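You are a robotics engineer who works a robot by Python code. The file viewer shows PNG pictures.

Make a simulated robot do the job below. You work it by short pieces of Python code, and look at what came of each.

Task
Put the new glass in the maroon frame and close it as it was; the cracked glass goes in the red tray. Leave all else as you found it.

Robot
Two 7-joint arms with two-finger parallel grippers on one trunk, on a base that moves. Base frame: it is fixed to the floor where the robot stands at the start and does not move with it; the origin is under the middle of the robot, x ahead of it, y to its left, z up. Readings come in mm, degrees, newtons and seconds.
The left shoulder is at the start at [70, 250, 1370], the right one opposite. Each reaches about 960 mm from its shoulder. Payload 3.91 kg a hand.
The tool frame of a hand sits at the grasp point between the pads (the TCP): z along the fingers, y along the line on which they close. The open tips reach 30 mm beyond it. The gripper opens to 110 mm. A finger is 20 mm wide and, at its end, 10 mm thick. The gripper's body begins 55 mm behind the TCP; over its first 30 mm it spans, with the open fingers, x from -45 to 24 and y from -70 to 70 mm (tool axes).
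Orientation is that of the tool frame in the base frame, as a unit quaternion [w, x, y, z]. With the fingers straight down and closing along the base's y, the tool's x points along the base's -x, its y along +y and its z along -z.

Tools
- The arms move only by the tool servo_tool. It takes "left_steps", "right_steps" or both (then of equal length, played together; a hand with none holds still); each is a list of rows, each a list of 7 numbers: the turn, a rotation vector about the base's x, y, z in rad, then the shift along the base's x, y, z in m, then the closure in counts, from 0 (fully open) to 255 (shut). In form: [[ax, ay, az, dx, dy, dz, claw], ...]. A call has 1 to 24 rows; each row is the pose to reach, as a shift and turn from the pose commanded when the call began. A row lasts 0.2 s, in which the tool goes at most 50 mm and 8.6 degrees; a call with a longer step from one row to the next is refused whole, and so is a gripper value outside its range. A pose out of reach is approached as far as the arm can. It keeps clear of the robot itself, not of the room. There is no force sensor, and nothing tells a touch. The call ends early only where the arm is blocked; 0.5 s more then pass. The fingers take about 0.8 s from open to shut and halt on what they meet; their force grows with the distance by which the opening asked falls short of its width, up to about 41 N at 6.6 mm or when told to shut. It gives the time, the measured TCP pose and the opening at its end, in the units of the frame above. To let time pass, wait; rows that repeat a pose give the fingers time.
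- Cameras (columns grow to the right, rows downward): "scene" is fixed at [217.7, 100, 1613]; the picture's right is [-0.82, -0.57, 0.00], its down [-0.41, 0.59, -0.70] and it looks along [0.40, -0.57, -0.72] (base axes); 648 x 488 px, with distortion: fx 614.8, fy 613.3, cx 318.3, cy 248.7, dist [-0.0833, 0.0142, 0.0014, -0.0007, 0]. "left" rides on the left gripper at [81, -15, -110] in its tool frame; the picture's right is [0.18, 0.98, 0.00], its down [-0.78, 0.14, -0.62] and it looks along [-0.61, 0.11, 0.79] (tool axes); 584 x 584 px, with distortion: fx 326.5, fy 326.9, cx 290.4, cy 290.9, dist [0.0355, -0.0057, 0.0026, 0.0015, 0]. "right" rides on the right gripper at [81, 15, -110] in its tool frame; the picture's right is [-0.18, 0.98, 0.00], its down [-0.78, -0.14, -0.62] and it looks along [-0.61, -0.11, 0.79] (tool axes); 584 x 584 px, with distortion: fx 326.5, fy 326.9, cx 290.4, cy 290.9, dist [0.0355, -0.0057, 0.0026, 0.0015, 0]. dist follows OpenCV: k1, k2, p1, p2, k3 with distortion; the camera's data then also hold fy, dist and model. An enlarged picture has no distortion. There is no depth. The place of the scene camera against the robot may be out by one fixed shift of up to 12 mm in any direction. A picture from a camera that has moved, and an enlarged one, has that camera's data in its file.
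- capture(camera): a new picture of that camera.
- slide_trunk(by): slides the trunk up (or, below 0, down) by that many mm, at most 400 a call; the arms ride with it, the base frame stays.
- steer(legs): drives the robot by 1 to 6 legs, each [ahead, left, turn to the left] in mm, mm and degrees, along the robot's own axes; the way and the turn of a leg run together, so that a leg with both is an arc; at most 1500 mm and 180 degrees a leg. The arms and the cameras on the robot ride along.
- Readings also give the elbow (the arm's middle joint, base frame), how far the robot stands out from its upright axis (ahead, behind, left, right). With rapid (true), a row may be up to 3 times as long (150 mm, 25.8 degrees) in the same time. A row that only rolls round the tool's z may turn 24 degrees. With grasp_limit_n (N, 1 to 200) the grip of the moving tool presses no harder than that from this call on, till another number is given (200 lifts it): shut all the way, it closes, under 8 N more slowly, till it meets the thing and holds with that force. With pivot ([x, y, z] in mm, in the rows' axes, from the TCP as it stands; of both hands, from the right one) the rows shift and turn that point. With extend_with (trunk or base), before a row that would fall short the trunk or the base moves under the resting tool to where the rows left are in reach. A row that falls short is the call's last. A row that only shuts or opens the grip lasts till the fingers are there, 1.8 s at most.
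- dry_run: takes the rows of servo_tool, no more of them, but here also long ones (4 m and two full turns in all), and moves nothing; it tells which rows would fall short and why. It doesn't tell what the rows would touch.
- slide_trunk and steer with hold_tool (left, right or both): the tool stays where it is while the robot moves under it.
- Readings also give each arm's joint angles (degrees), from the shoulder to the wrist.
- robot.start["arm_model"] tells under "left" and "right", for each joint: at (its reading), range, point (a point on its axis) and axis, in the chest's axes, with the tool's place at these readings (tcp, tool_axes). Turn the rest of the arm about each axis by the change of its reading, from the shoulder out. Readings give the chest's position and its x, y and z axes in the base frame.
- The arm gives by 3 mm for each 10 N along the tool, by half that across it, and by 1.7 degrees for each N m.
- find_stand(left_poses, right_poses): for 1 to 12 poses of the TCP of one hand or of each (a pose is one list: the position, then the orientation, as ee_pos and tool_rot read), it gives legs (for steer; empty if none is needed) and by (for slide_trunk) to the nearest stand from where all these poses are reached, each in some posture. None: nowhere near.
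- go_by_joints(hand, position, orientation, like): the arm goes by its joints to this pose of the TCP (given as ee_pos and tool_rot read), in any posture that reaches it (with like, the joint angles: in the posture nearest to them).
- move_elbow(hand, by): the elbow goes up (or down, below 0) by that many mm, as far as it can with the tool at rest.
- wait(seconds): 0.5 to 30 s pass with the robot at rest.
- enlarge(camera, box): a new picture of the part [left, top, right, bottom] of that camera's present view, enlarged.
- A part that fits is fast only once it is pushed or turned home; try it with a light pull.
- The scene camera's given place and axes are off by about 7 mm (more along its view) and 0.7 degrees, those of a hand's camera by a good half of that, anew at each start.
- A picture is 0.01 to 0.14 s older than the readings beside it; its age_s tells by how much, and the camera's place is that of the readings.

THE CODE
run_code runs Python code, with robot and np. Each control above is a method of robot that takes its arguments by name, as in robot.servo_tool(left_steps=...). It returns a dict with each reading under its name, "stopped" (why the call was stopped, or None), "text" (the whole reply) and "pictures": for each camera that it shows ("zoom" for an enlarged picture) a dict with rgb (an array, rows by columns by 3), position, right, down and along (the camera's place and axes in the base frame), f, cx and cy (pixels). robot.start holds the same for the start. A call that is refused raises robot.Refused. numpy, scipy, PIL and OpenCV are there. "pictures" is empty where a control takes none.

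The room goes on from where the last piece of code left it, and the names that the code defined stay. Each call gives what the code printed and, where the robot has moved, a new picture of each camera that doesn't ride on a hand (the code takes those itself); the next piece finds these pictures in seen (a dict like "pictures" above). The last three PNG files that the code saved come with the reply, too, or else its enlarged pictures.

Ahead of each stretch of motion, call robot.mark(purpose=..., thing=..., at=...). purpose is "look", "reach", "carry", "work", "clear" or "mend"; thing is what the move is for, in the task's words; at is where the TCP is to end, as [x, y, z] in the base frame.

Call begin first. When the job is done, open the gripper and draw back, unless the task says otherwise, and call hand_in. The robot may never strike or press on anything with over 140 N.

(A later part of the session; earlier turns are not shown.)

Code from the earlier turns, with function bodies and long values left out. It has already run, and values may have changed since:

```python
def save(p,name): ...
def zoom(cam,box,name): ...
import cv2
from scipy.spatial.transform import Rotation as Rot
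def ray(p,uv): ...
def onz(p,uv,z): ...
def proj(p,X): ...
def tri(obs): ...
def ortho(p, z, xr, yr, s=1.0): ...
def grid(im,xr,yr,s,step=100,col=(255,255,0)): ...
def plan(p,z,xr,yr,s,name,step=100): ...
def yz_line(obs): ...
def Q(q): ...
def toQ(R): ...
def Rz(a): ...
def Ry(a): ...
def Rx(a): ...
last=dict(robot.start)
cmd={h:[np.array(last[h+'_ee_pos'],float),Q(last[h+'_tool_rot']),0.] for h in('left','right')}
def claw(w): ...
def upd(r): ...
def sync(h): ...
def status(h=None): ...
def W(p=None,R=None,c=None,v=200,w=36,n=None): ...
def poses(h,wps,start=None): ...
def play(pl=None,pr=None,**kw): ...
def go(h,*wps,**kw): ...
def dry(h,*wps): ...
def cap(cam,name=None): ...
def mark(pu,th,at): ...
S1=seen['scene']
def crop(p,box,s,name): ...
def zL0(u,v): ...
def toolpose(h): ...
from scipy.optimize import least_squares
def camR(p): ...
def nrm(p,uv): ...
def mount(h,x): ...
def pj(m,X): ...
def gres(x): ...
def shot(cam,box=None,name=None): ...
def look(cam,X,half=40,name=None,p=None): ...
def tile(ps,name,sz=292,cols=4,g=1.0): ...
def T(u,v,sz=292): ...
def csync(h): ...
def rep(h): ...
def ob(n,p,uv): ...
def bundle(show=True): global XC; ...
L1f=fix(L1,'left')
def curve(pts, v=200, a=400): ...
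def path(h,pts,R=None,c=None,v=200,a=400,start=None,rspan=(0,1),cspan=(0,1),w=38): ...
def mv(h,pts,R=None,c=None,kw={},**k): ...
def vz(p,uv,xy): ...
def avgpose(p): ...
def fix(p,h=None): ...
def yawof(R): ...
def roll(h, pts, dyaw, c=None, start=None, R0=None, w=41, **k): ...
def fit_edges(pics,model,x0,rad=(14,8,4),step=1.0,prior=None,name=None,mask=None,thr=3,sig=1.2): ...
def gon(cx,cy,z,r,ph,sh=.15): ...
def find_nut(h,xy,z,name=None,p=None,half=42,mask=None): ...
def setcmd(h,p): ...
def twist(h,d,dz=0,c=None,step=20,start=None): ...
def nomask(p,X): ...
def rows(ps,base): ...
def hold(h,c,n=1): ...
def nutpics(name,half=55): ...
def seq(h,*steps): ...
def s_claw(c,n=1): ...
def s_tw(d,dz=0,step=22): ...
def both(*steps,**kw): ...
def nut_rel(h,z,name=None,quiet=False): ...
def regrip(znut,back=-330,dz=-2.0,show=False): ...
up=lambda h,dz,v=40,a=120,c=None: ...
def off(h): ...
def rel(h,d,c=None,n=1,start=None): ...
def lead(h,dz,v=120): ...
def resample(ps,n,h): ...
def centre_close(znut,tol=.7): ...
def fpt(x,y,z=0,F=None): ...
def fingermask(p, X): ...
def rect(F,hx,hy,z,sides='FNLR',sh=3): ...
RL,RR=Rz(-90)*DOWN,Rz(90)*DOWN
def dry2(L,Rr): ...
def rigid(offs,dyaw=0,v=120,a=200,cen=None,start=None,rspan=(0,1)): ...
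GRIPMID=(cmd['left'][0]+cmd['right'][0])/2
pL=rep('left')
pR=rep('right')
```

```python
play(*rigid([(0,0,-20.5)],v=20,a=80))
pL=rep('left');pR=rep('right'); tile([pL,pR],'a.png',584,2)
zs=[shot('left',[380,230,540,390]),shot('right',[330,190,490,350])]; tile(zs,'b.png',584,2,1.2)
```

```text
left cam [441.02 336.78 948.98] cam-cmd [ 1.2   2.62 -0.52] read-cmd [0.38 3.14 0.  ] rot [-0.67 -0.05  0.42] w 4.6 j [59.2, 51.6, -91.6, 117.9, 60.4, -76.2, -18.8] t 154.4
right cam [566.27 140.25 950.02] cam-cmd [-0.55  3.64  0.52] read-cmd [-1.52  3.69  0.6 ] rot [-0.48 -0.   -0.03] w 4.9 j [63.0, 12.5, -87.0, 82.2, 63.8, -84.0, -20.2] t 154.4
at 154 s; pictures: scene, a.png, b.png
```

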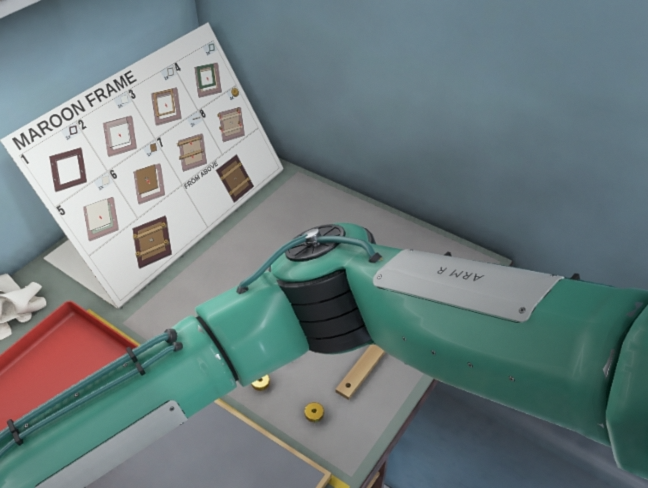

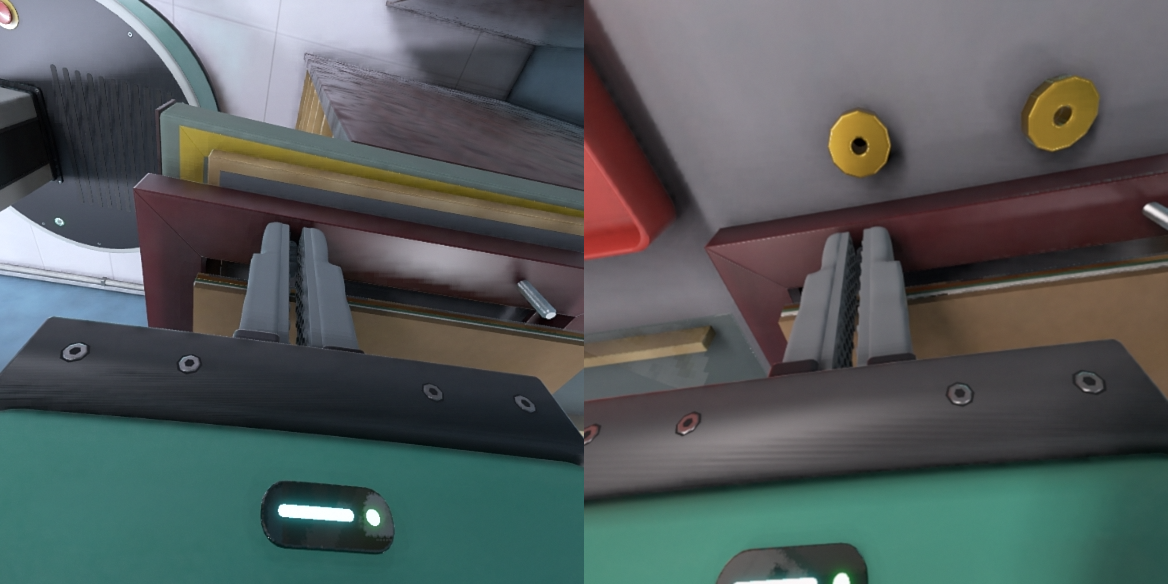

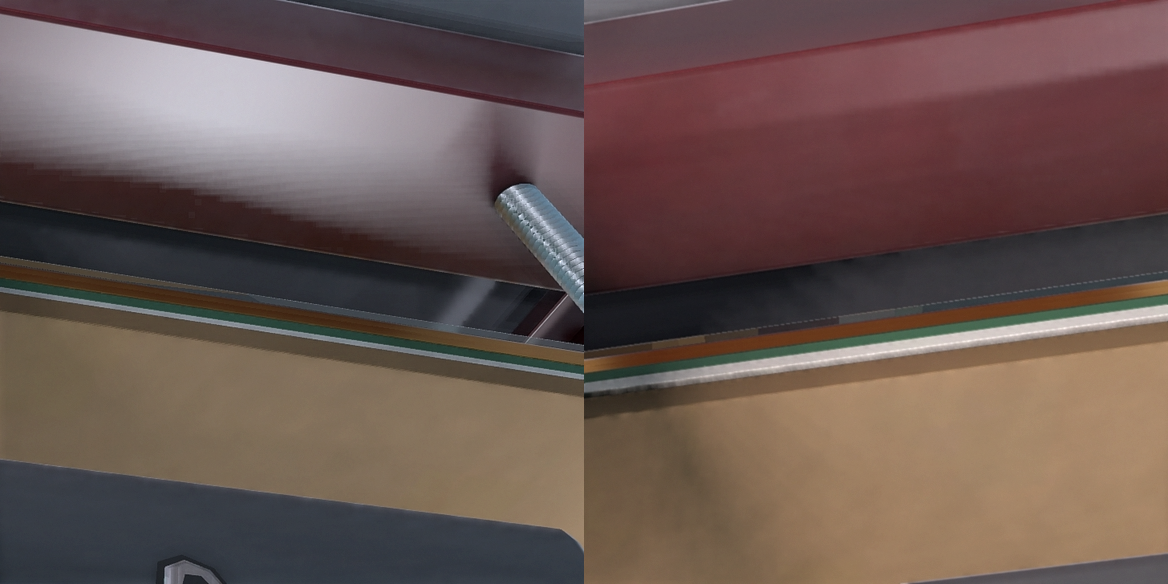

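```python
E1=[shot('left',[175,245,235,305]),shot('left',[345,275,405,335]),shot('right',[180,280,240,340]),shot('right',[330,262,390,322])]
tile(E1[:2],'a.png',584,2,1.4);tile(E1[2:],'b.png',584,2,1.4)
E1full=[pL,pR]
```

```text
at 154 s; pictures: a.png, b.png
```

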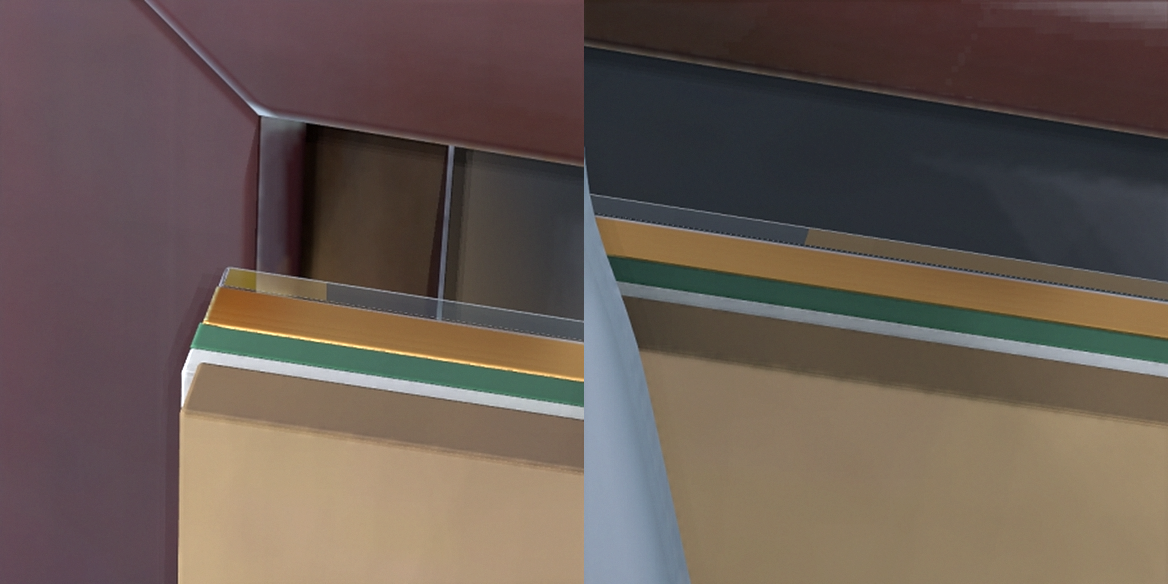

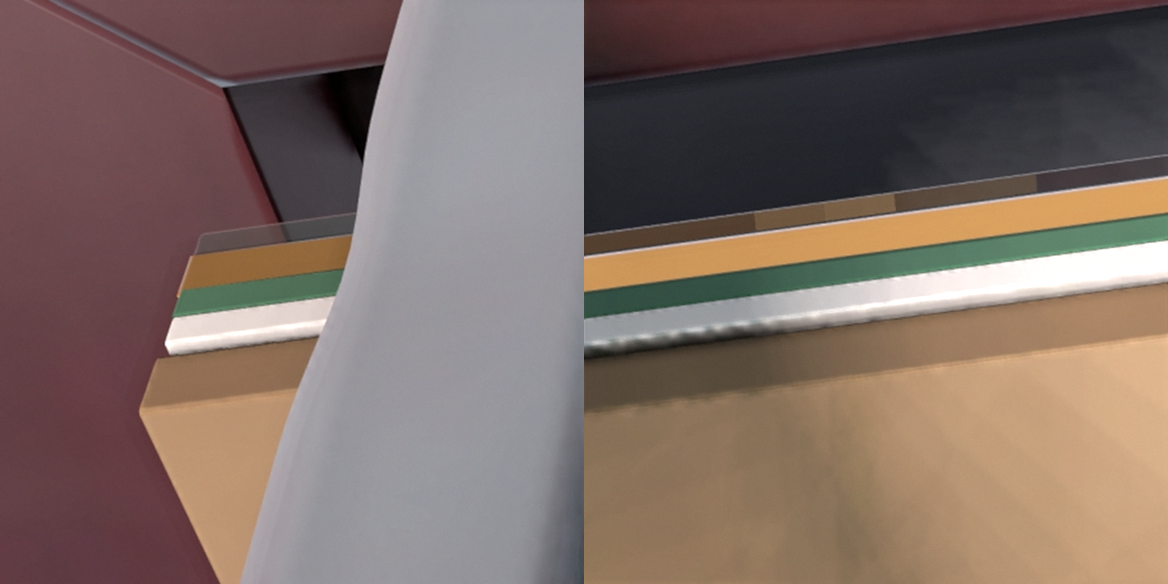

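```python
ZF=916.
cL=onz(E1[0],(261,115),ZF); cR=onz(E1[2],(224,88),ZF); print('rabbet corners',cL,cR,np.linalg.norm(cL-cR),2*np.hypot(104.8,79.2))
for nm,p,xy,uvs in(('L',E1[0],cL[:2]+(1,-1),[(226,268),(218,286),(204,321),(191,348),(184,366),(199,364),(181,411)]),('R',E1[2],cR[:2]+(-1,1),[(202,234),(193,255),(179,290),(172,318),(165,345),(157,360),(140,410)])):
    print(nm,[tuple(np.round(vz(p,uv,xy),1)) for uv in uvs])
fm=lambda x:rect(x[:3],134.85,109.1,x[3])+rect(x[:3],104.8,79.2,x[3],'')
for p in(pL,pR):
    print(fit_edges([p],lambda x:rect(x[:3],134.85,109.1,x[3]),[503.5,238.5,.9,916],rad=(5,3,2),mask=fingermask,sig=.8,prior=lambda x:[(x[3]-916)/1.]))
```

```text
rabbet corners [398.46 318.31 916.  ] [608.41 159.07 916.  ] 263.5070996633145 262.7217539527323
L [(np.float64(928.0), np.float64(0.1)), (np.float64(929.5), np.float64(0.2)), (np.float64(932.4), np.float64(0.2)), (np.float64(934.6), np.float64(0.3)), (np.float64(936.0), np.float64(0.3)), (np.float64(935.5), np.float64(0.3)), (np.float64(939.1), np.float64(0.3))]
R [(np.float64(927.0), np.float64(0.1)), (np.float64(928.7), np.float64(0.1)), (np.float64(931.4), np.float64(0.2)), (np.float64(933.4), np.float64(0.1)), (np.float64(935.3), np.float64(0.0)), (np.float64(936.4), np.float64(0.2)), (np.float64(939.9), np.float64(0.2))]
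(array([503.67, 239.89,   0.27, 916.  ]), 0.2870285358582931, 282)
(array([502.92, 237.42,   0.41, 916.  ]), 0.17819050315993423, 262)
at 154 s; pictures: none, as the robot has not moved
```

```python
plan(L1f,922,(620,920),(-180,160),2,'a.png',50)
plan(L1f,898,(620,920),(-180,160),2,'b.png',50)
plan(S1,922,(620,920),(-200,140),2,'c.png',50)
```

```text
at 154 s; pictures: a.png, b.png, c.png
```

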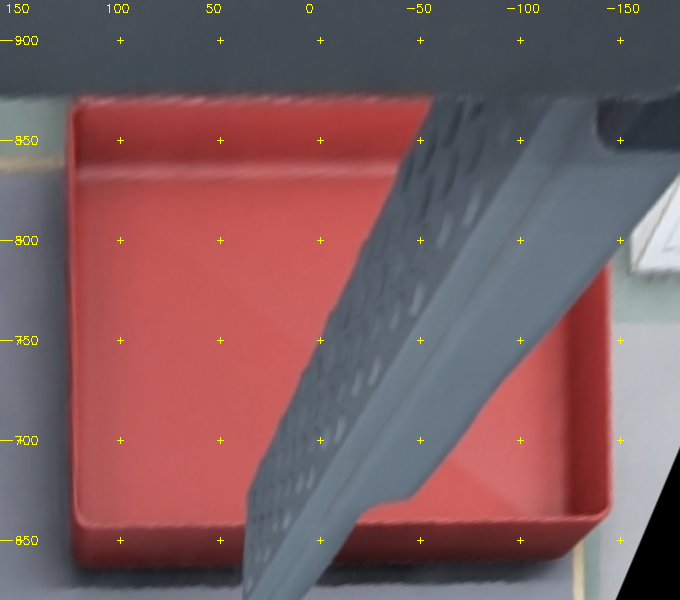

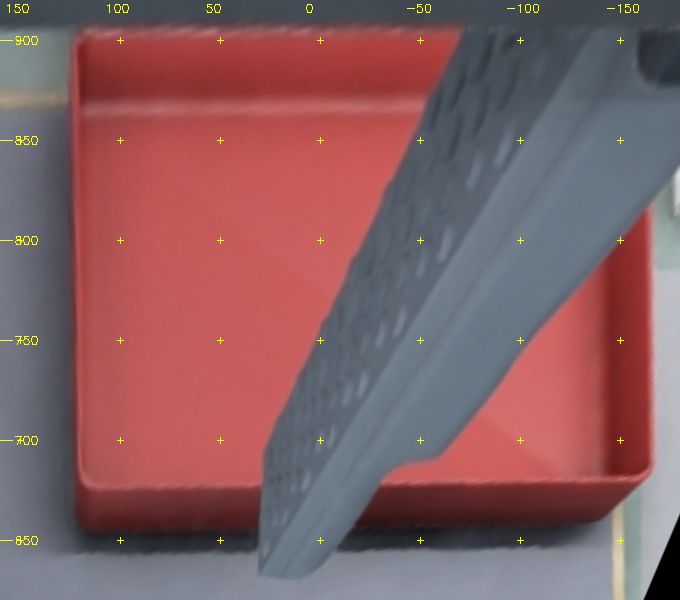

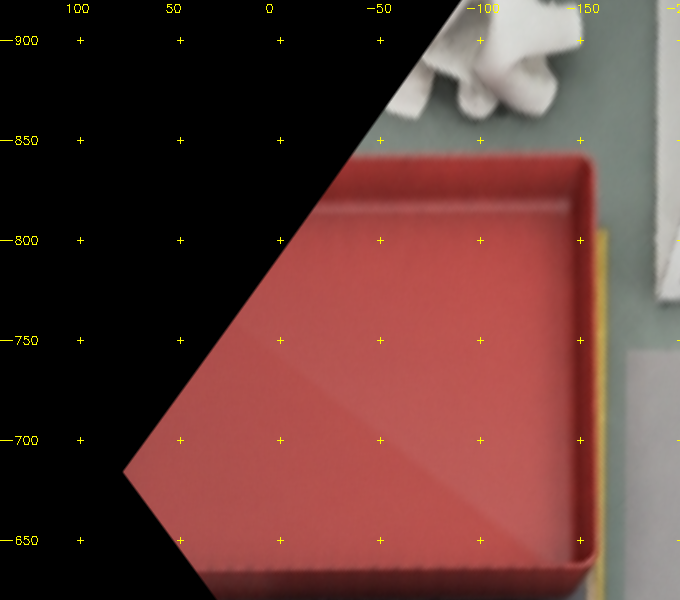

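```python
CP=np.array([-10.,0,30])
def sq(C,half,ztip,yaw,tilt=6):
    # poses of both hands with their inner fingertip edges at +-half from C along the object's y
    out={}
    for h,s,R in(('left',1,Rx(-tilt)*RL),('right',-1,Rx(tilt)*RR)):
        R=Rz(yaw)*R; pt=np.r_[C[:2],ztip]+Rz(yaw).apply([0,s*half,0]); out[h]=(pt-R.apply(CP),R)
    return out
GRIPF={h:list(cmd[h]) for h in cmd}; GRIPF_meas={'left':pL,'right':pR}
mark('clear','maroon frame',cmd['right'][0]+[0,0,28])
both(s_claw(claw(22)))
E2full=[rep('left'),rep('right')]
E2=[shot('left',[175,245,235,305]),shot('right',[180,280,240,340])]
setcmd('left',E2full[0]);setcmd('right',E2full[1])
SC=np.array([503.4,238.7]); SYAW=0.35
tg=sq(SC,78+4,933,SYAW)
mark('reach','spacer, mat, print and backing',tg['right'][0])
P={}
for h in cmd:
    p0=cmd[h][0]; P[h]=path(h,[(p0[0],p0[1],979),(tg[h][0][0],tg[h][0][1],979),tg[h][0]],tg[h][1],claw(32),v=110,a=300,rspan=(.3,.8),cspan=(.3,.8))
n=max(map(len,P.values())); play(resample(P['left'],n,'left'),resample(P['right'],n,'right'))
E3full=[rep('left'),rep('right')]; tile(E3full,'a.png',584,2)
E3=[look(h,p['cp']+p['cR'].apply(CP),50,None,p) for h,p in zip(('left','right'),E3full)]; tile(E3,'b.png',584,2,1.3)
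```

```text
left cam [440.55 335.57 947.94] cam-cmd [ 0.72  1.41 -1.56] read-cmd [ 0.38  2.34 -0.9 ] rot [-0.45 -0.06  0.38] w 21.7 j [59.1, 51.3, -91.6, 117.8, 60.2, -76.5, -18.5] t 155.8
right cam [565.53 137.57 949.15] cam-cmd [-1.29  0.96 -0.35] read-cmd [-2.52  0.39 -0.2 ] rot [-0.53  0.04 -0.04] w 21.6 j [62.8, 12.7, -87.0, 82.4, 63.8, -84.0, -20.3] t 155.8
left cam [500.78 333.23 960.51] cam-cmd [-2.04 -0.54 -1.28] read-cmd [-2.72  0.52 -1.09] rot [ 0.11 -0.18  0.01] w 31.5 j [60.8, 49.8, -87.3, 109.3, 67.9, -72.7, -28.6] t 157.7
right cam [504.61 142.81 963.27] cam-cmd [ 0.63 -0.81  1.48] read-cmd [-0.78 -0.32  1.31] rot [ 0.26 -0.18 -0.03] w 31.8 j [59.4, 17.9, -85.3, 96.3, 61.6, -81.9, -12.7] t 157.7
at 158 s; pictures: scene, a.png, b.png
```

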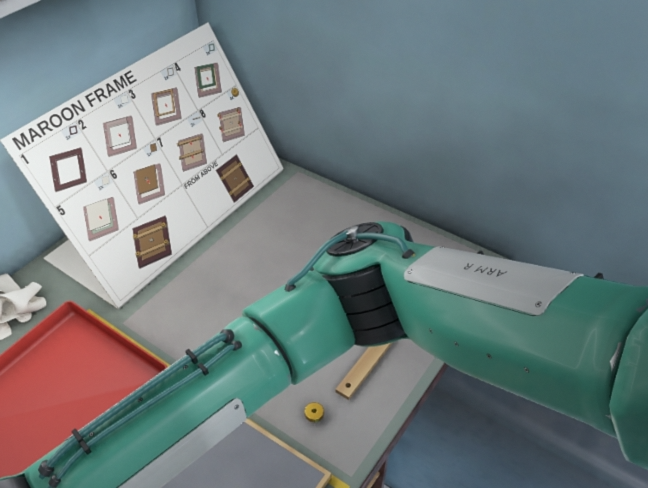

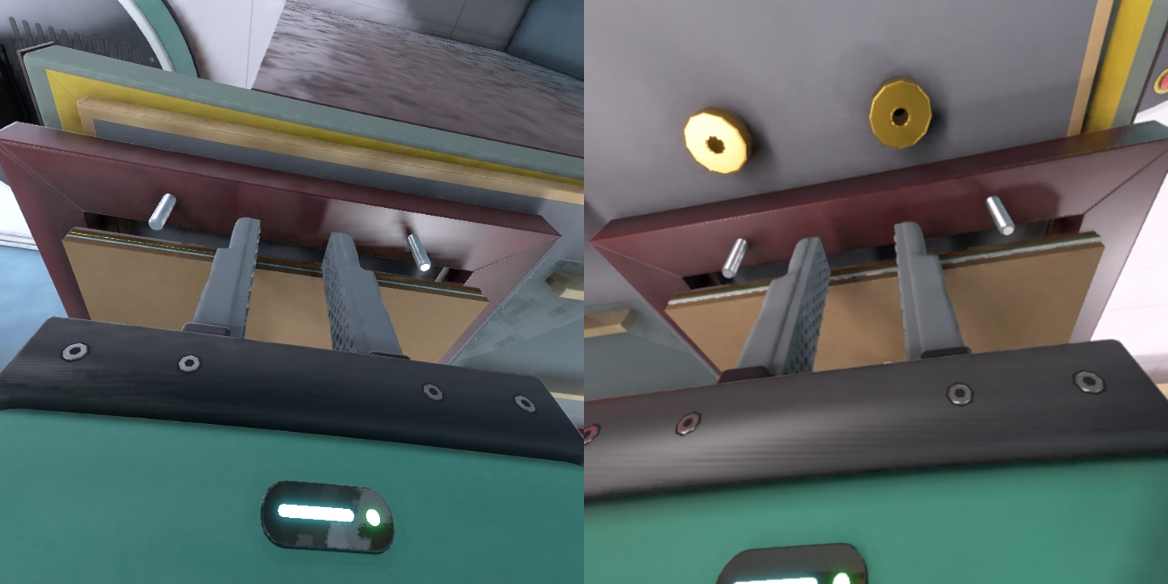

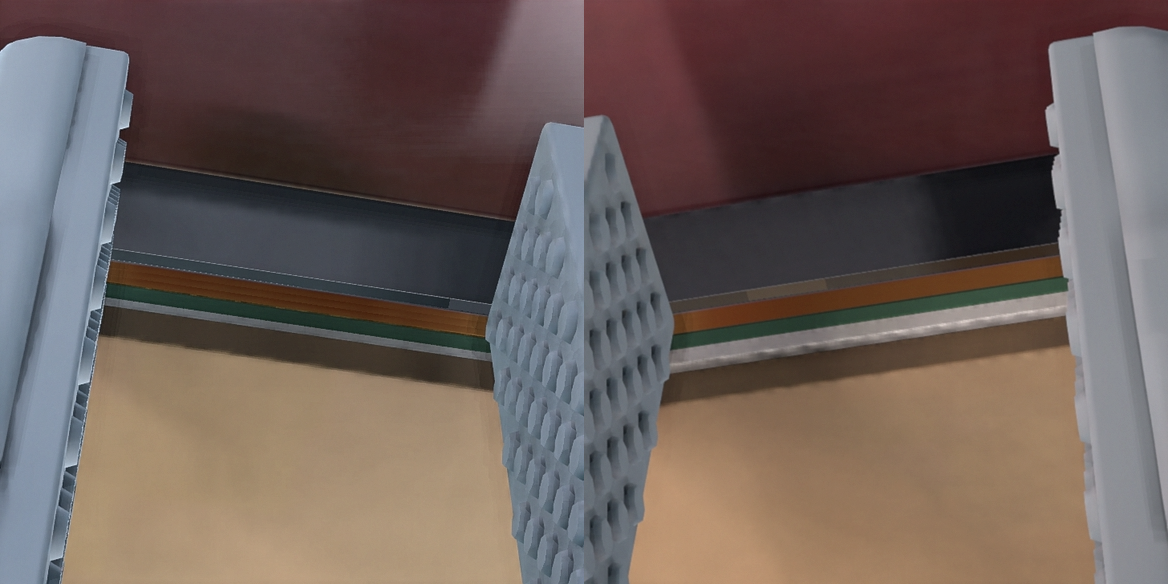

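```python
E4=[shot('left',[45,195,105,255]),shot('left',[445,255,505,315]),shot('right',[62,260,122,320]),shot('right',[475,198,535,258])]
tile(E4[:2],'a.png',584,2,1.4);tile(E4[2:],'b.png',584,2,1.4);tile(E2,'c.png',584,2,1.4)
```

```text
at 158 s; pictures: a.png, b.png, c.png
```

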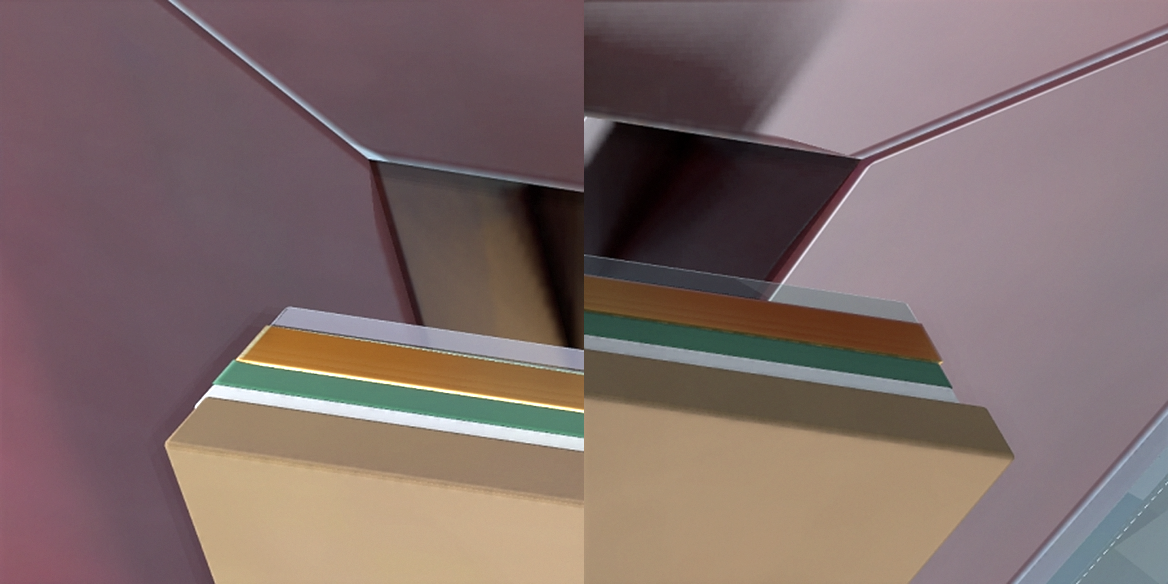

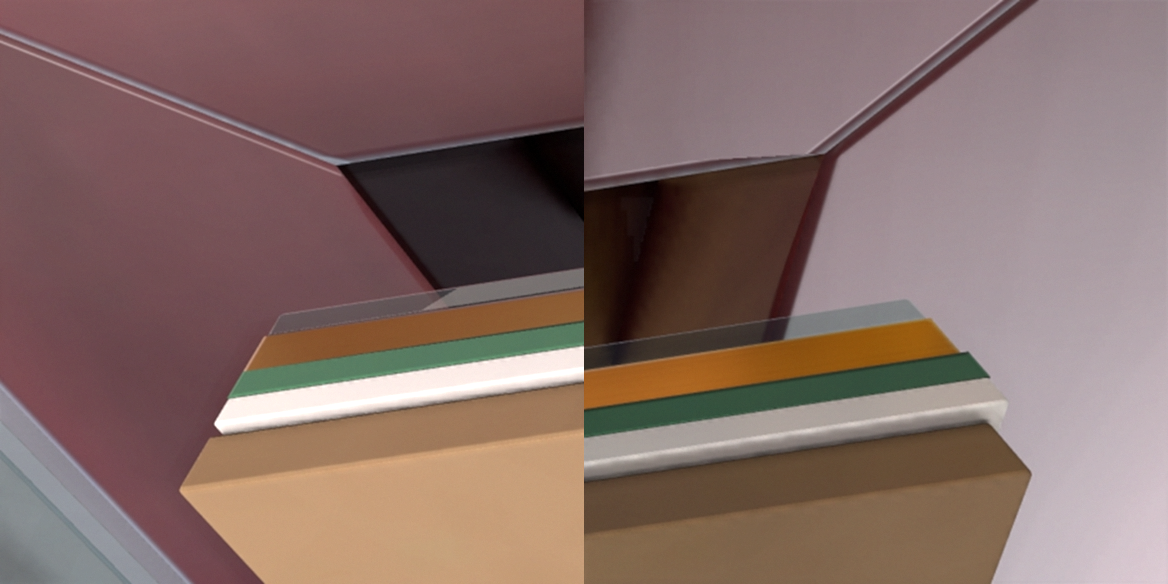

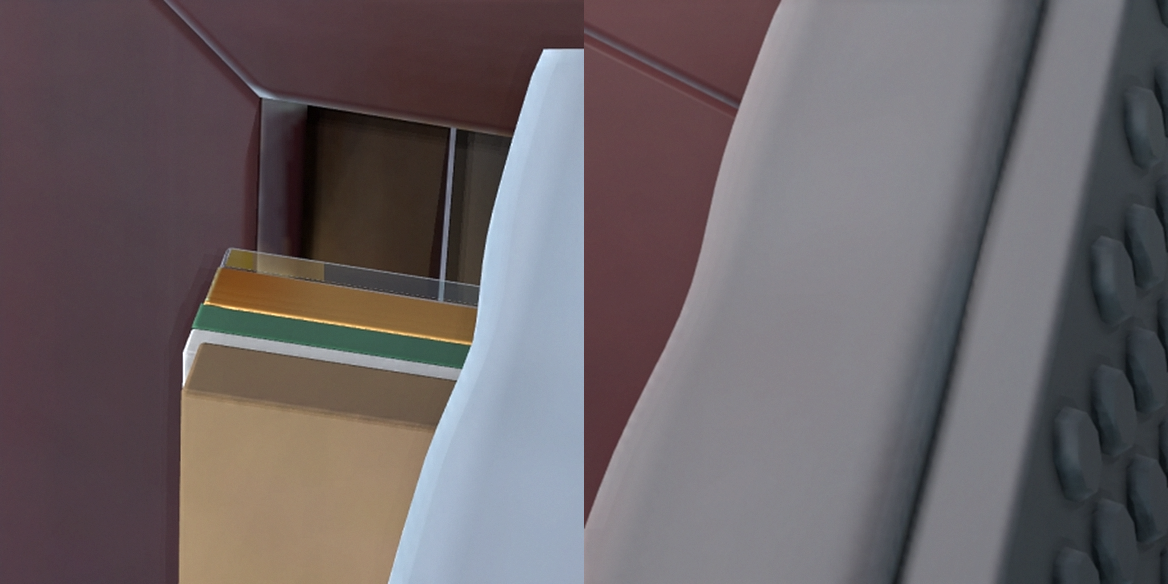

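```python
D=[(E1[0],(-1,1),[(261,115),(226,268),(218,286),(204,321),(181,411)],0),
(E1[2],(1,-1),[(224,88),(202,234),(193,255),(177,296),(140,410)],1),
(E4[0],(-1,1),[(370,159),(289,307),(269,325),(236,361),(165,443)],2),
(E4[1],(1,1),[(278,159),(322,303),(339,323),(359,362),(431,458)],2),
(E4[2],(1,-1),[(338,165),(281,314),(266,336),(243,371),(180,490)],3),
(E4[3],(-1,-1),[(242,154),(323,298),(348,318),(376,352),(447,473)],3)]
def shifted(p,d):
    q=dict(p); Rd=Rot.from_rotvec(np.radians(d[3:6])); q['position']=p['position']+d[:3]
    for k in('right','down','along'): q[k]=Rd.apply(p[k])
    q['cp']=q['position']+Rd.apply(p['cp']-p['position']); q['cR']=Rd*p['cR']; return q
def res(x):
    F=x[0:3]; a,b=x[3:5]; g=x[5:10]; sp=x[10:15]; bk=x[15:20]; zg,zs0,zs1,zb=x[20:24]; V=x[24:].reshape(4,6); r=[]
    for p,(sx,sy),uv,v in D:
        q=shifted(p,V[v])
        X=[fpt(sx*a,sy*b,ZF,F)]+[fpt(sx*m[3],sy*m[4],ZF+z,m[:3]) for m,z in((g,zg),(sp,zs0),(sp,zs1),(bk,zb))]
        r+=list(((proj(q,X)-np.array(uv))/1.5).ravel())
    r+=[(a-104.8)/.5,(b-79.2)/.5]+list(V[:,:3].ravel()/.8)+list(V[:,3:].ravel()/.12)
    return np.array(r)
x0=np.r_[503.4,238.7,.35,104.8,79.2,[503.4,238.7,.35,104,78]*3,11.5,13.5,16.5,23.5,np.zeros(24)]
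s=least_squares(res,x0); x=s.x; sd=np.sqrt(np.diag(np.linalg.inv(s.jac.T@s.jac)))
print('cost',2*s.cost,'frame',x[:5],'\nglass',x[5:10],'\nspacer',x[10:15],'\nbacking',x[15:20],'\nz',x[20:24],sd[20:24]); print(x[24:].reshape(4,6))
STK=x.copy()
for h,p,v in(('left',E4[0],2),('right',E4[2],3)):
    q=shifted(p,x[24:].reshape(4,6)[v]); w=p['w']/2
    for yy in(-w-5,w+5):
        c=q['cp']+q['cR'].apply([-10,yy,30]); l=Rz(-x[12]).apply(c-np.r_[x[10:12],ZF]); print(h,l,'gap',abs(l[1])-x[14],'above spacer bottom',l[2]-x[21])
```

```text
cost 30.592371983880472 frame [503.24 238.75   0.55 104.48  79.82] 
glass [503.2  238.48   0.64 103.58  78.56] 
spacer [503.18 238.48   0.63 103.63  78.73] 
backing [503.68 239.15   0.54 103.57  78.63] 
z [10.95 12.81 15.73 23.42] [0.23 0.2  0.2  0.22]
[[-0.29 -0.42  0.23 -0.04  0.03 -0.  ]
 [-0.23  0.34  0.74  0.01 -0.01  0.01]
 [ 0.47 -0.37  1.01 -0.06 -0.01 -0.  ]
 [ 0.05  0.46 -0.28  0.04 -0.05 -0.  ]]
left [-21.6   81.33  16.75] gap 2.5907923477401056 above spacer bottom 3.9410843446176607
left [19.9  81.13 16.89] gap 2.397992946995757 above spacer bottom 4.07633702689402
right [ 21.61 -82.05  18.44] gap 3.3127887416585224 above spacer bottom 5.629648783308152
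right [-20.19 -81.82  18.27] gap 3.0822333224127334 above spacer bottom 5.458804186948736
at 158 s; pictures: none, as the robot has not moved
```

```python
VV=STK[24:].reshape(4,6)
REF={'left':[(shifted(E4[0],VV[2]),(-1,1)),(shifted(E4[1],VV[2]),(1,1))],'right':[(shifted(E4[2],VV[3]),(1,-1)),(shifted(E4[3],VV[3]),(-1,-1))]}
def match(ref,X,new,hs=55,sr=70):
    a=proj(ref,X)[0]; b=proj(new,X)[0]
    t=cv2.getRectSubPix(ref['rgb'],(2*hs+1,2*hs+1),tuple(map(float,a))); im=cv2.getRectSubPix(new['rgb'],(2*(hs+sr)+1,)*2,tuple(map(float,b)))
    c=cv2.matchTemplate(im,t,cv2.TM_CCOEFF_NORMED); i,j=np.unravel_index(c.argmax(),c.shape)
    sub=lambda m,z,p:.5*(m-p)/(m-2*z+p)
    i=int(np.clip(i,1,c.shape[0]-2));j=int(np.clip(j,1,c.shape[1]-2))
    return b+np.array([j-sr+sub(*c[i,j-1:j+2]),i-sr+sub(*c[i-1:i+2,j])]),float(c.max())
def tip_vs_spacer(h):
    p=shot(h); O=[]
    for ref,(sx,sy) in REF[h]:
        X=fpt(sx*STK[13],sy*STK[14],ZF+STK[22],STK[10:13]); z=look(h,X,30,None,p); uv,sc=match(ref,X,z); O.append((z,X,uv,sc))
    s=least_squares(lambda d:np.r_[np.concatenate([(proj(shifted(z,d),X)[0]-uv)/1. for z,X,uv,_ in O]),d[:3]/2,d[3:]/.1],np.zeros(6))
    q=shifted(p,s.x); out=[]
    for yy in(-p['w']/2-5,p['w']/2+5):
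        c=q['cp']+q['cR'].apply([-10,yy,30]); l=Rz(-STK[12]).apply(c-np.r_[STK[10:12],ZF]); out.append((l[0],abs(l[1])-STK[14],l[2]-STK[21]))
    print(h,'x,gap,dz',np.round(out,2).tolist(),'match',[round(o[3],2) for o in O],'shift',s.x[:3]); return np.mean(out,0),p
play(rel('left',(.8,-2.3,-3.2),n=2),rel('right',(-.7,3.0,-4.7),n=2))
tL,pL=tip_vs_spacer('left');tR,pR=tip_vs_spacer('right')
def tippics(name,half=30):
    zs=[]
    for h,s in(('left',1),('right',-1)):
        p=shot(h); zs.append(look(h,p['cp']+p['cR'].apply([-10,s*p['w']/2,30]),half,None,p))
    tile(zs,name,584,2,1.3); return zs
_=tippics('a.png')
```

```text
left x,gap,dz [[-19.9, 0.01, 1.76], [21.6, -0.19, 1.9]] match [0.97, 0.98] shift [ 0.23 -1.35  0.44]
right x,gap,dz [[20.63, 0.59, 0.04], [-21.16, 0.37, -0.07]] match [0.99, 0.99] shift [0.02 0.53 0.48]
at 159 s; pictures: scene, a.png
```

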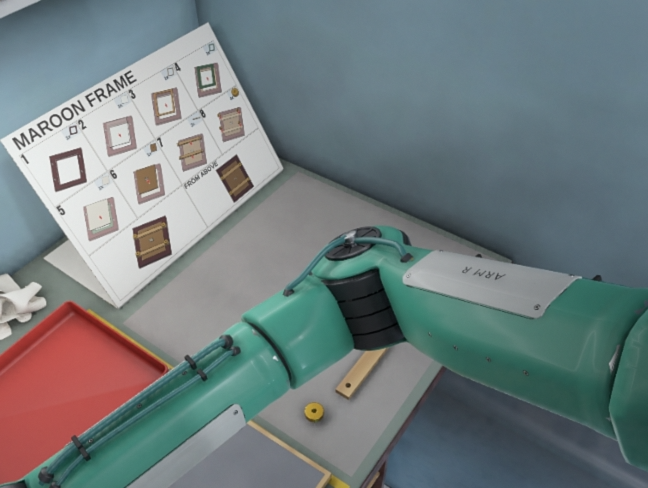

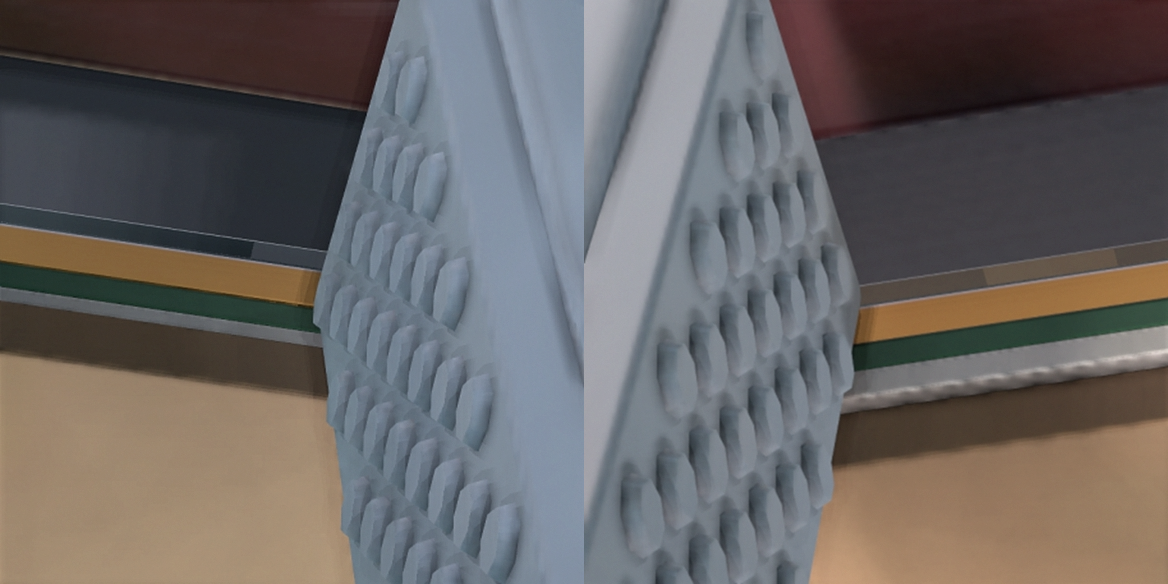

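```python
play(rel('left',(0,0,-1.1)),rel('right',(0,.3,1.0)))
tL,pL=tip_vs_spacer('left');tR,pR=tip_vs_spacer('right')
_=tippics('a.png')
```

```text
left x,gap,dz [[-19.8, 0.26, 0.49], [21.7, 0.08, 0.65]] match [0.95, 0.98] shift [-0.22 -0.68  0.2 ]
right x,gap,dz [[20.31, -0.58, 0.1], [-21.49, -0.82, -0.05]] match [0.99, 0.99] shift [-0.69  0.35 -0.51]
at 159 s; pictures: scene, a.png
```

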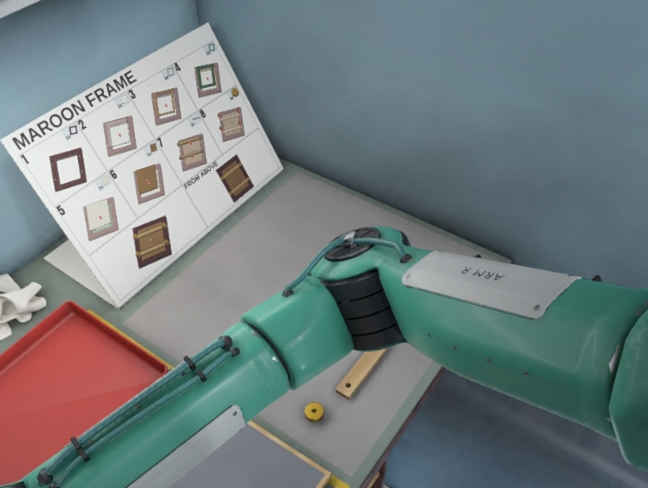

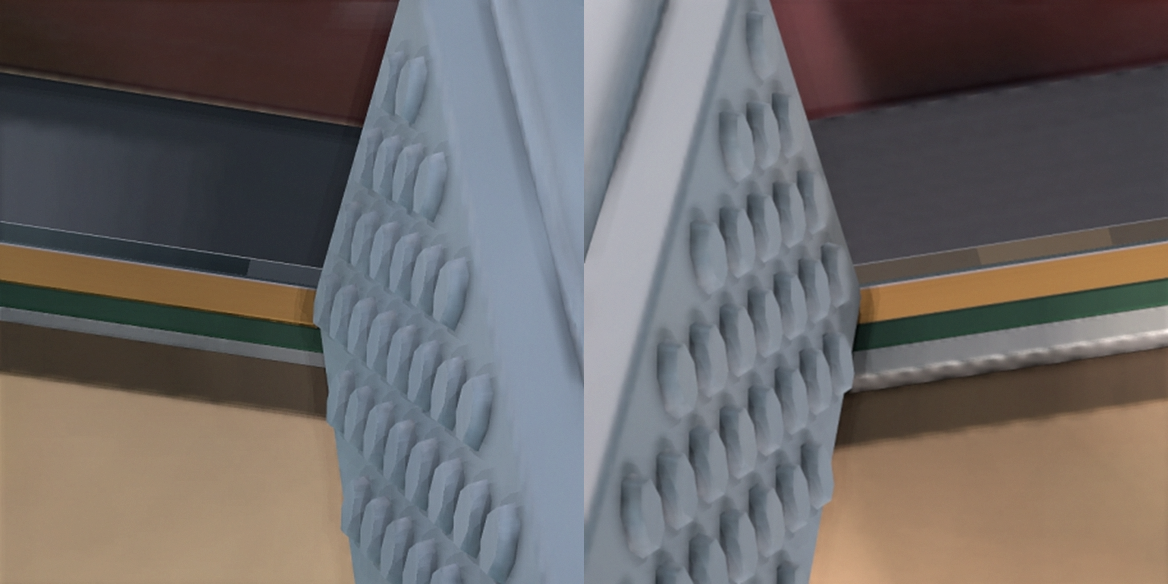

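```python
TOUCH={h:list(cmd[h]) for h in cmd}
mark('carry','spacer, mat, print and backing',cmd['right'][0]+[248,17,-16])
play(rel('left',(0,-3,.3),n=3),rel('right',(0,2.8,.4),n=3))
tL,pL=tip_vs_spacer('left');tR,pR=tip_vs_spacer('right')
_=tippics('a.png')
play(*rigid([(0,0,8)],v=15,a=60))
_=tippics('b.png'); pL=rep('left');pR=rep('right'); tile([pL,pR],'c.png',584,2)
```

```text
left x,gap,dz [[-20.41, -0.84, 0.18], [21.19, -0.85, 0.3]] match [0.8, 0.91] shift [-0.71 -0.92 -0.39]
right x,gap,dz [[20.52, -0.79, 0.93], [-21.28, -0.91, 0.75]] match [0.97, 0.98] shift [ 0.93 -0.08  0.53]
left cam [502.92 330.11 966.02] cam-cmd [-0.7   1.63  0.23] read-cmd [-1.72  2.52 -0.19] rot [ 0.66 -0.14  0.01] w 31.5 j [61.2, 49.3, -87.1, 109.5, 67.9, -73.8, -28.0] t 161.3
right cam [503.16 148.21 967.35] cam-cmd [-0.12 -1.51  0.86] read-cmd [-0.58 -1.12  1.01] rot [-0.28 -0.17 -0.01] w 31.8 j [60.5, 17.1, -86.1, 96.3, 62.2, -82.3, -11.7] t 161.3
at 161 s; pictures: scene, a.png, b.png, c.png
```

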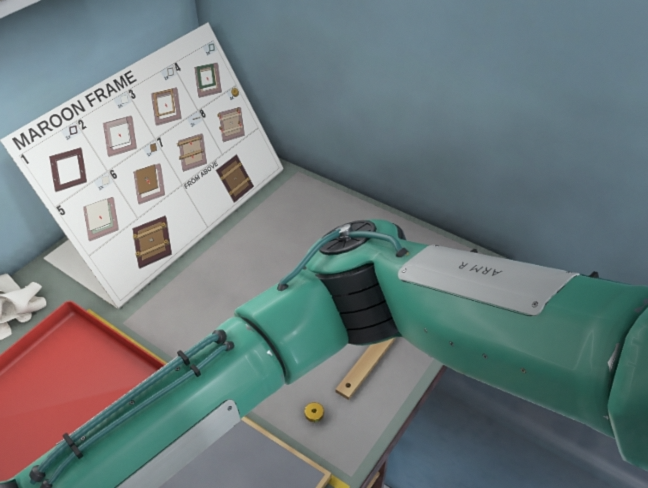

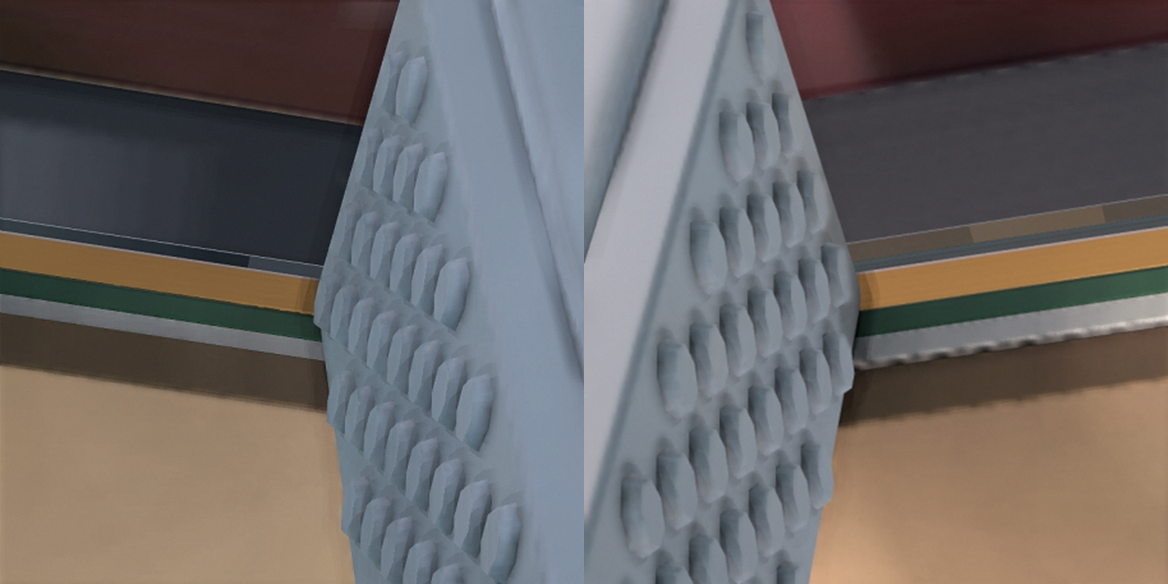

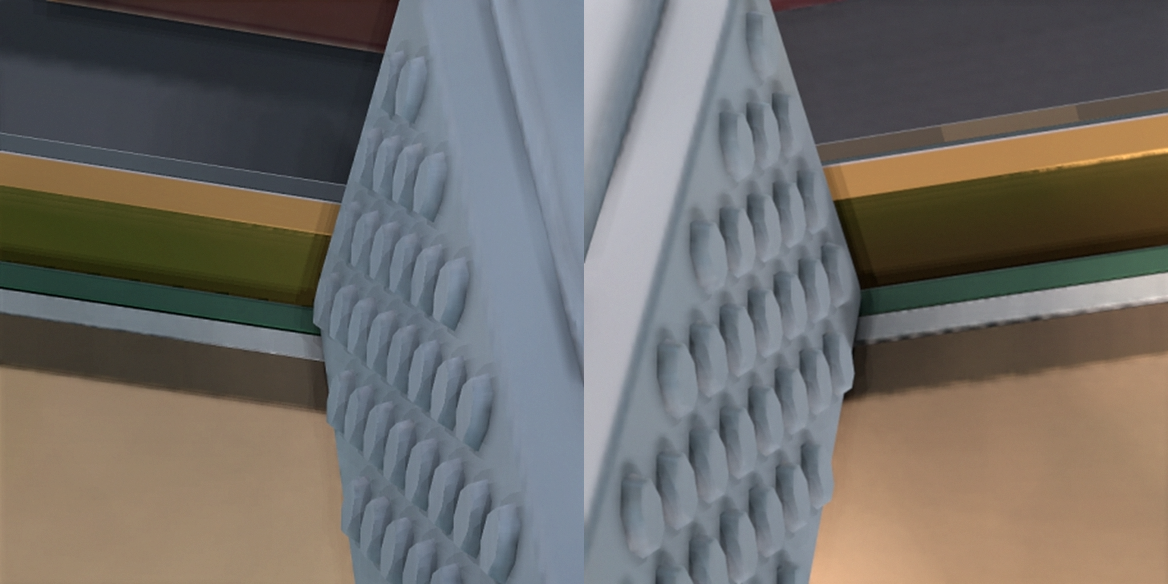

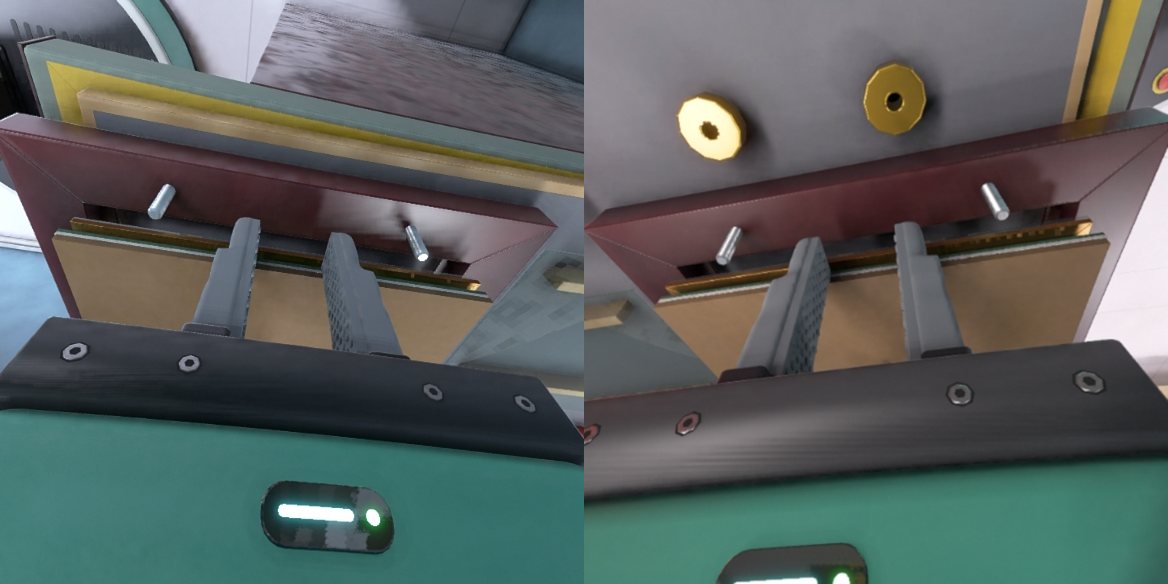

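```python
mark('mend','spacer, mat, print and backing',cmd['right'][0])
r=robot.wait(seconds=2); upd(r)
z1=tippics('a.png')
zs=[shot('left',[45,200,105,260]),shot('left',[450,255,510,315]),shot('right',[55,260,115,320]),shot('right',[478,198,538,258])]
tile(zs[:2],'b.png',584,2,1.4);tile(zs[2:],'c.png',584,2,1.4)
```

```text
at 163 s; pictures: scene, a.png, b.png, c.png
```

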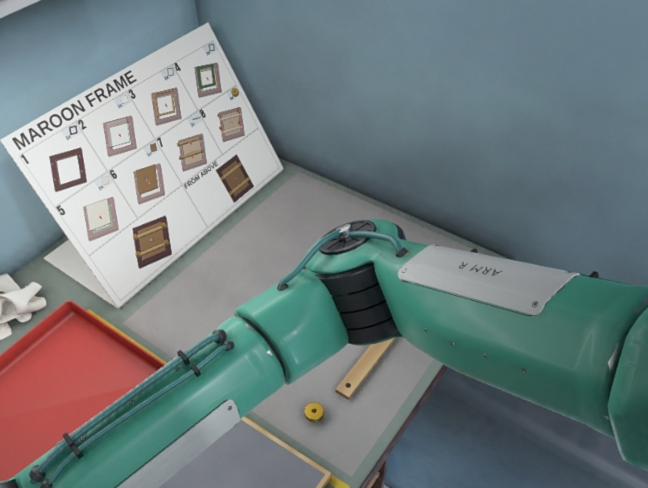

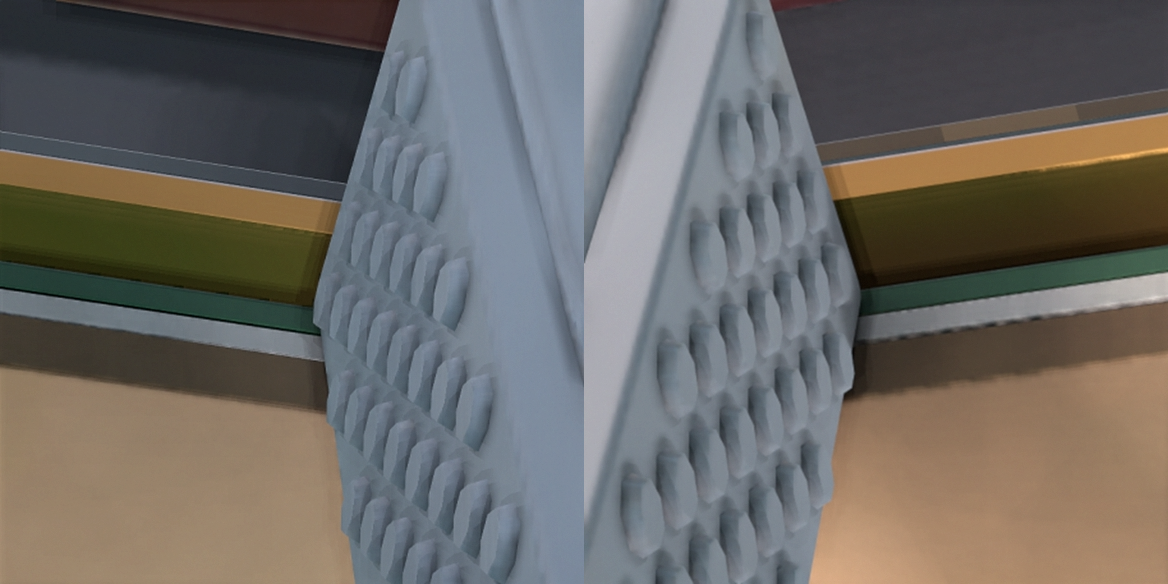

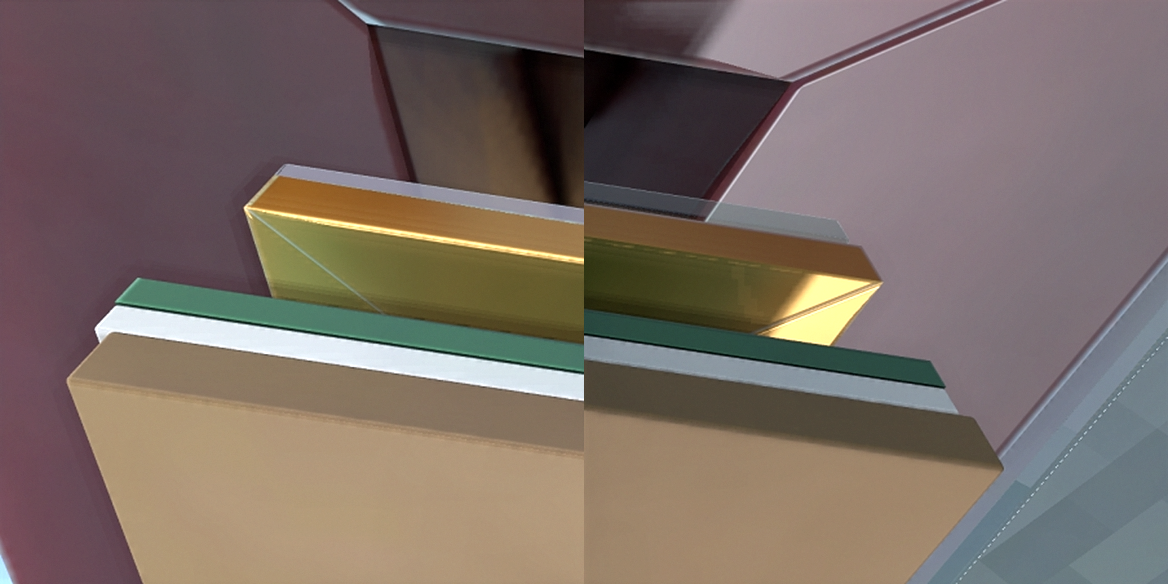

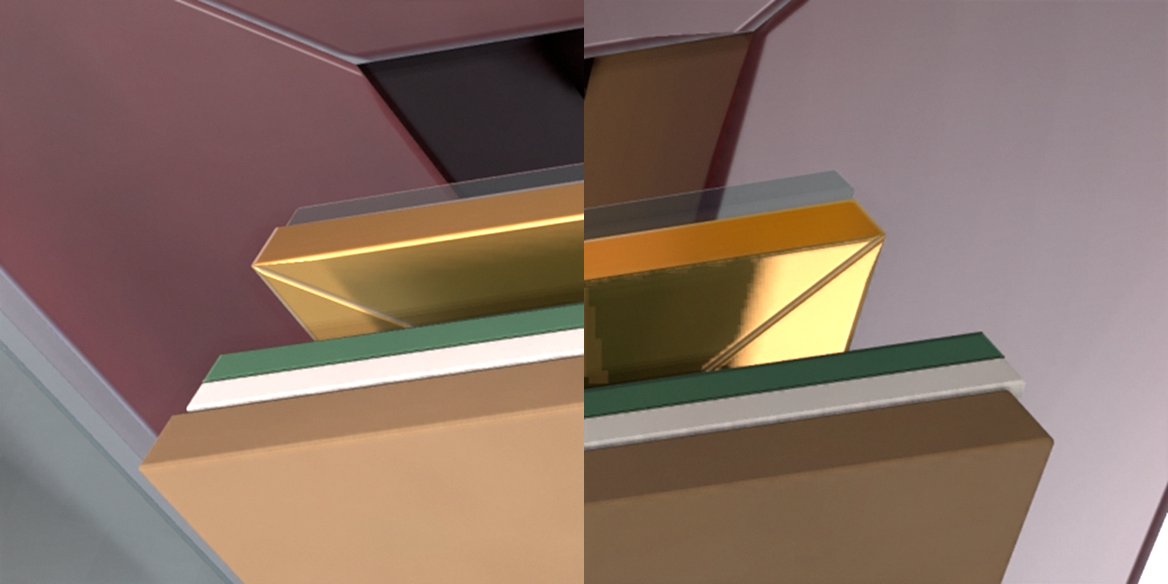

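```python
def edge3d(za,ua,zb,ub,L,dz=0):
    # two corners at the same height, L apart
    f=lambda z:np.linalg.norm(onz(za,ua,z)-onz(zb,ub,z+dz))-L
    from scipy.optimize import brentq
    z=brentq(f,800,1040); return onz(za,ua,z),onz(zb,ub,z+dz)
def intool(p,X): return p['cR'].inv().apply(X-p['cp'])
for h,za,zb,pts in(('left',zs[0],zs[1],{'mat bot':((138,279),(346,360)),'mat top':((114,303),(362,387)),'spacer top':((244,208),(298,282)),'back top':((67,381),(419,468))}),('right',zs[2],zs[3],{'mat bot':((221,355),(397,332)),'mat top':((202,382),(420,357)),'spacer top':((252,265),(302,235)),'back top':((140,466),(469,441))})):
    for k,(a,b) in pts.items():
        A,B=edge3d(za,a,zb,b,207.2); print(h,k,'world',(A+B)/2,'tool',intool(za,A),intool(zb,B))
for h,za,zb,pts in(('left',E4[0],E4[1],{'mat bot':((236,361),(355,362))}),('right',E4[2],E4[3],{'mat bot':((243,371),(384,352))})):
    for k,(a,b) in pts.items():
        A,B=edge3d(za,a,zb,b,207.2); print('before',h,k,(A+B)/2)
print(onz(E4[0],(236,361),931.7),onz(E4[1],(355,362),931.7))
```

```text
left mat bot world [502.27 318.35 939.68] tool [  -9.34 -104.37   27.07] [ -8.94 102.83  27.67]
left mat top world [502.26 318.36 941.73] tool [  -9.49 -104.37   25.02] [ -9.14 102.83  25.62]
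left spacer top world [503.27 317.63 932.33] tool [  -9.21 -103.39   34.45] [ -9.13 103.8   35.07]
left back top world [503.03 318.13 947.37] tool [ -10.27 -103.58   19.44] [ -9.88 103.62  20.04]
right mat bot world [502.62 160.24 939.11] tool [  -8.9  -103.09   29.56] [ -9.48 104.11  29.25]
right mat top world [502.66 160.19 941.12] tool [  -9.04 -103.12   27.56] [ -9.64 104.08  27.25]
right spacer top world [503.82 159.5  932.51] tool [  -7.85 -104.26   36.09] [ -7.74 102.94  35.72]
right back top world [503.34 160.44 946.74] tool [  -9.75 -103.81   21.98] [-10.56 103.39  21.7 ]
before left mat bot [501.68 317.61 930.61]
before right mat bot [503.58 159.03 932.01]
[398.83 317.36 931.7 ] [604.24 319.62 931.7 ]
at 163 s; pictures: none, as the robot has not moved
```

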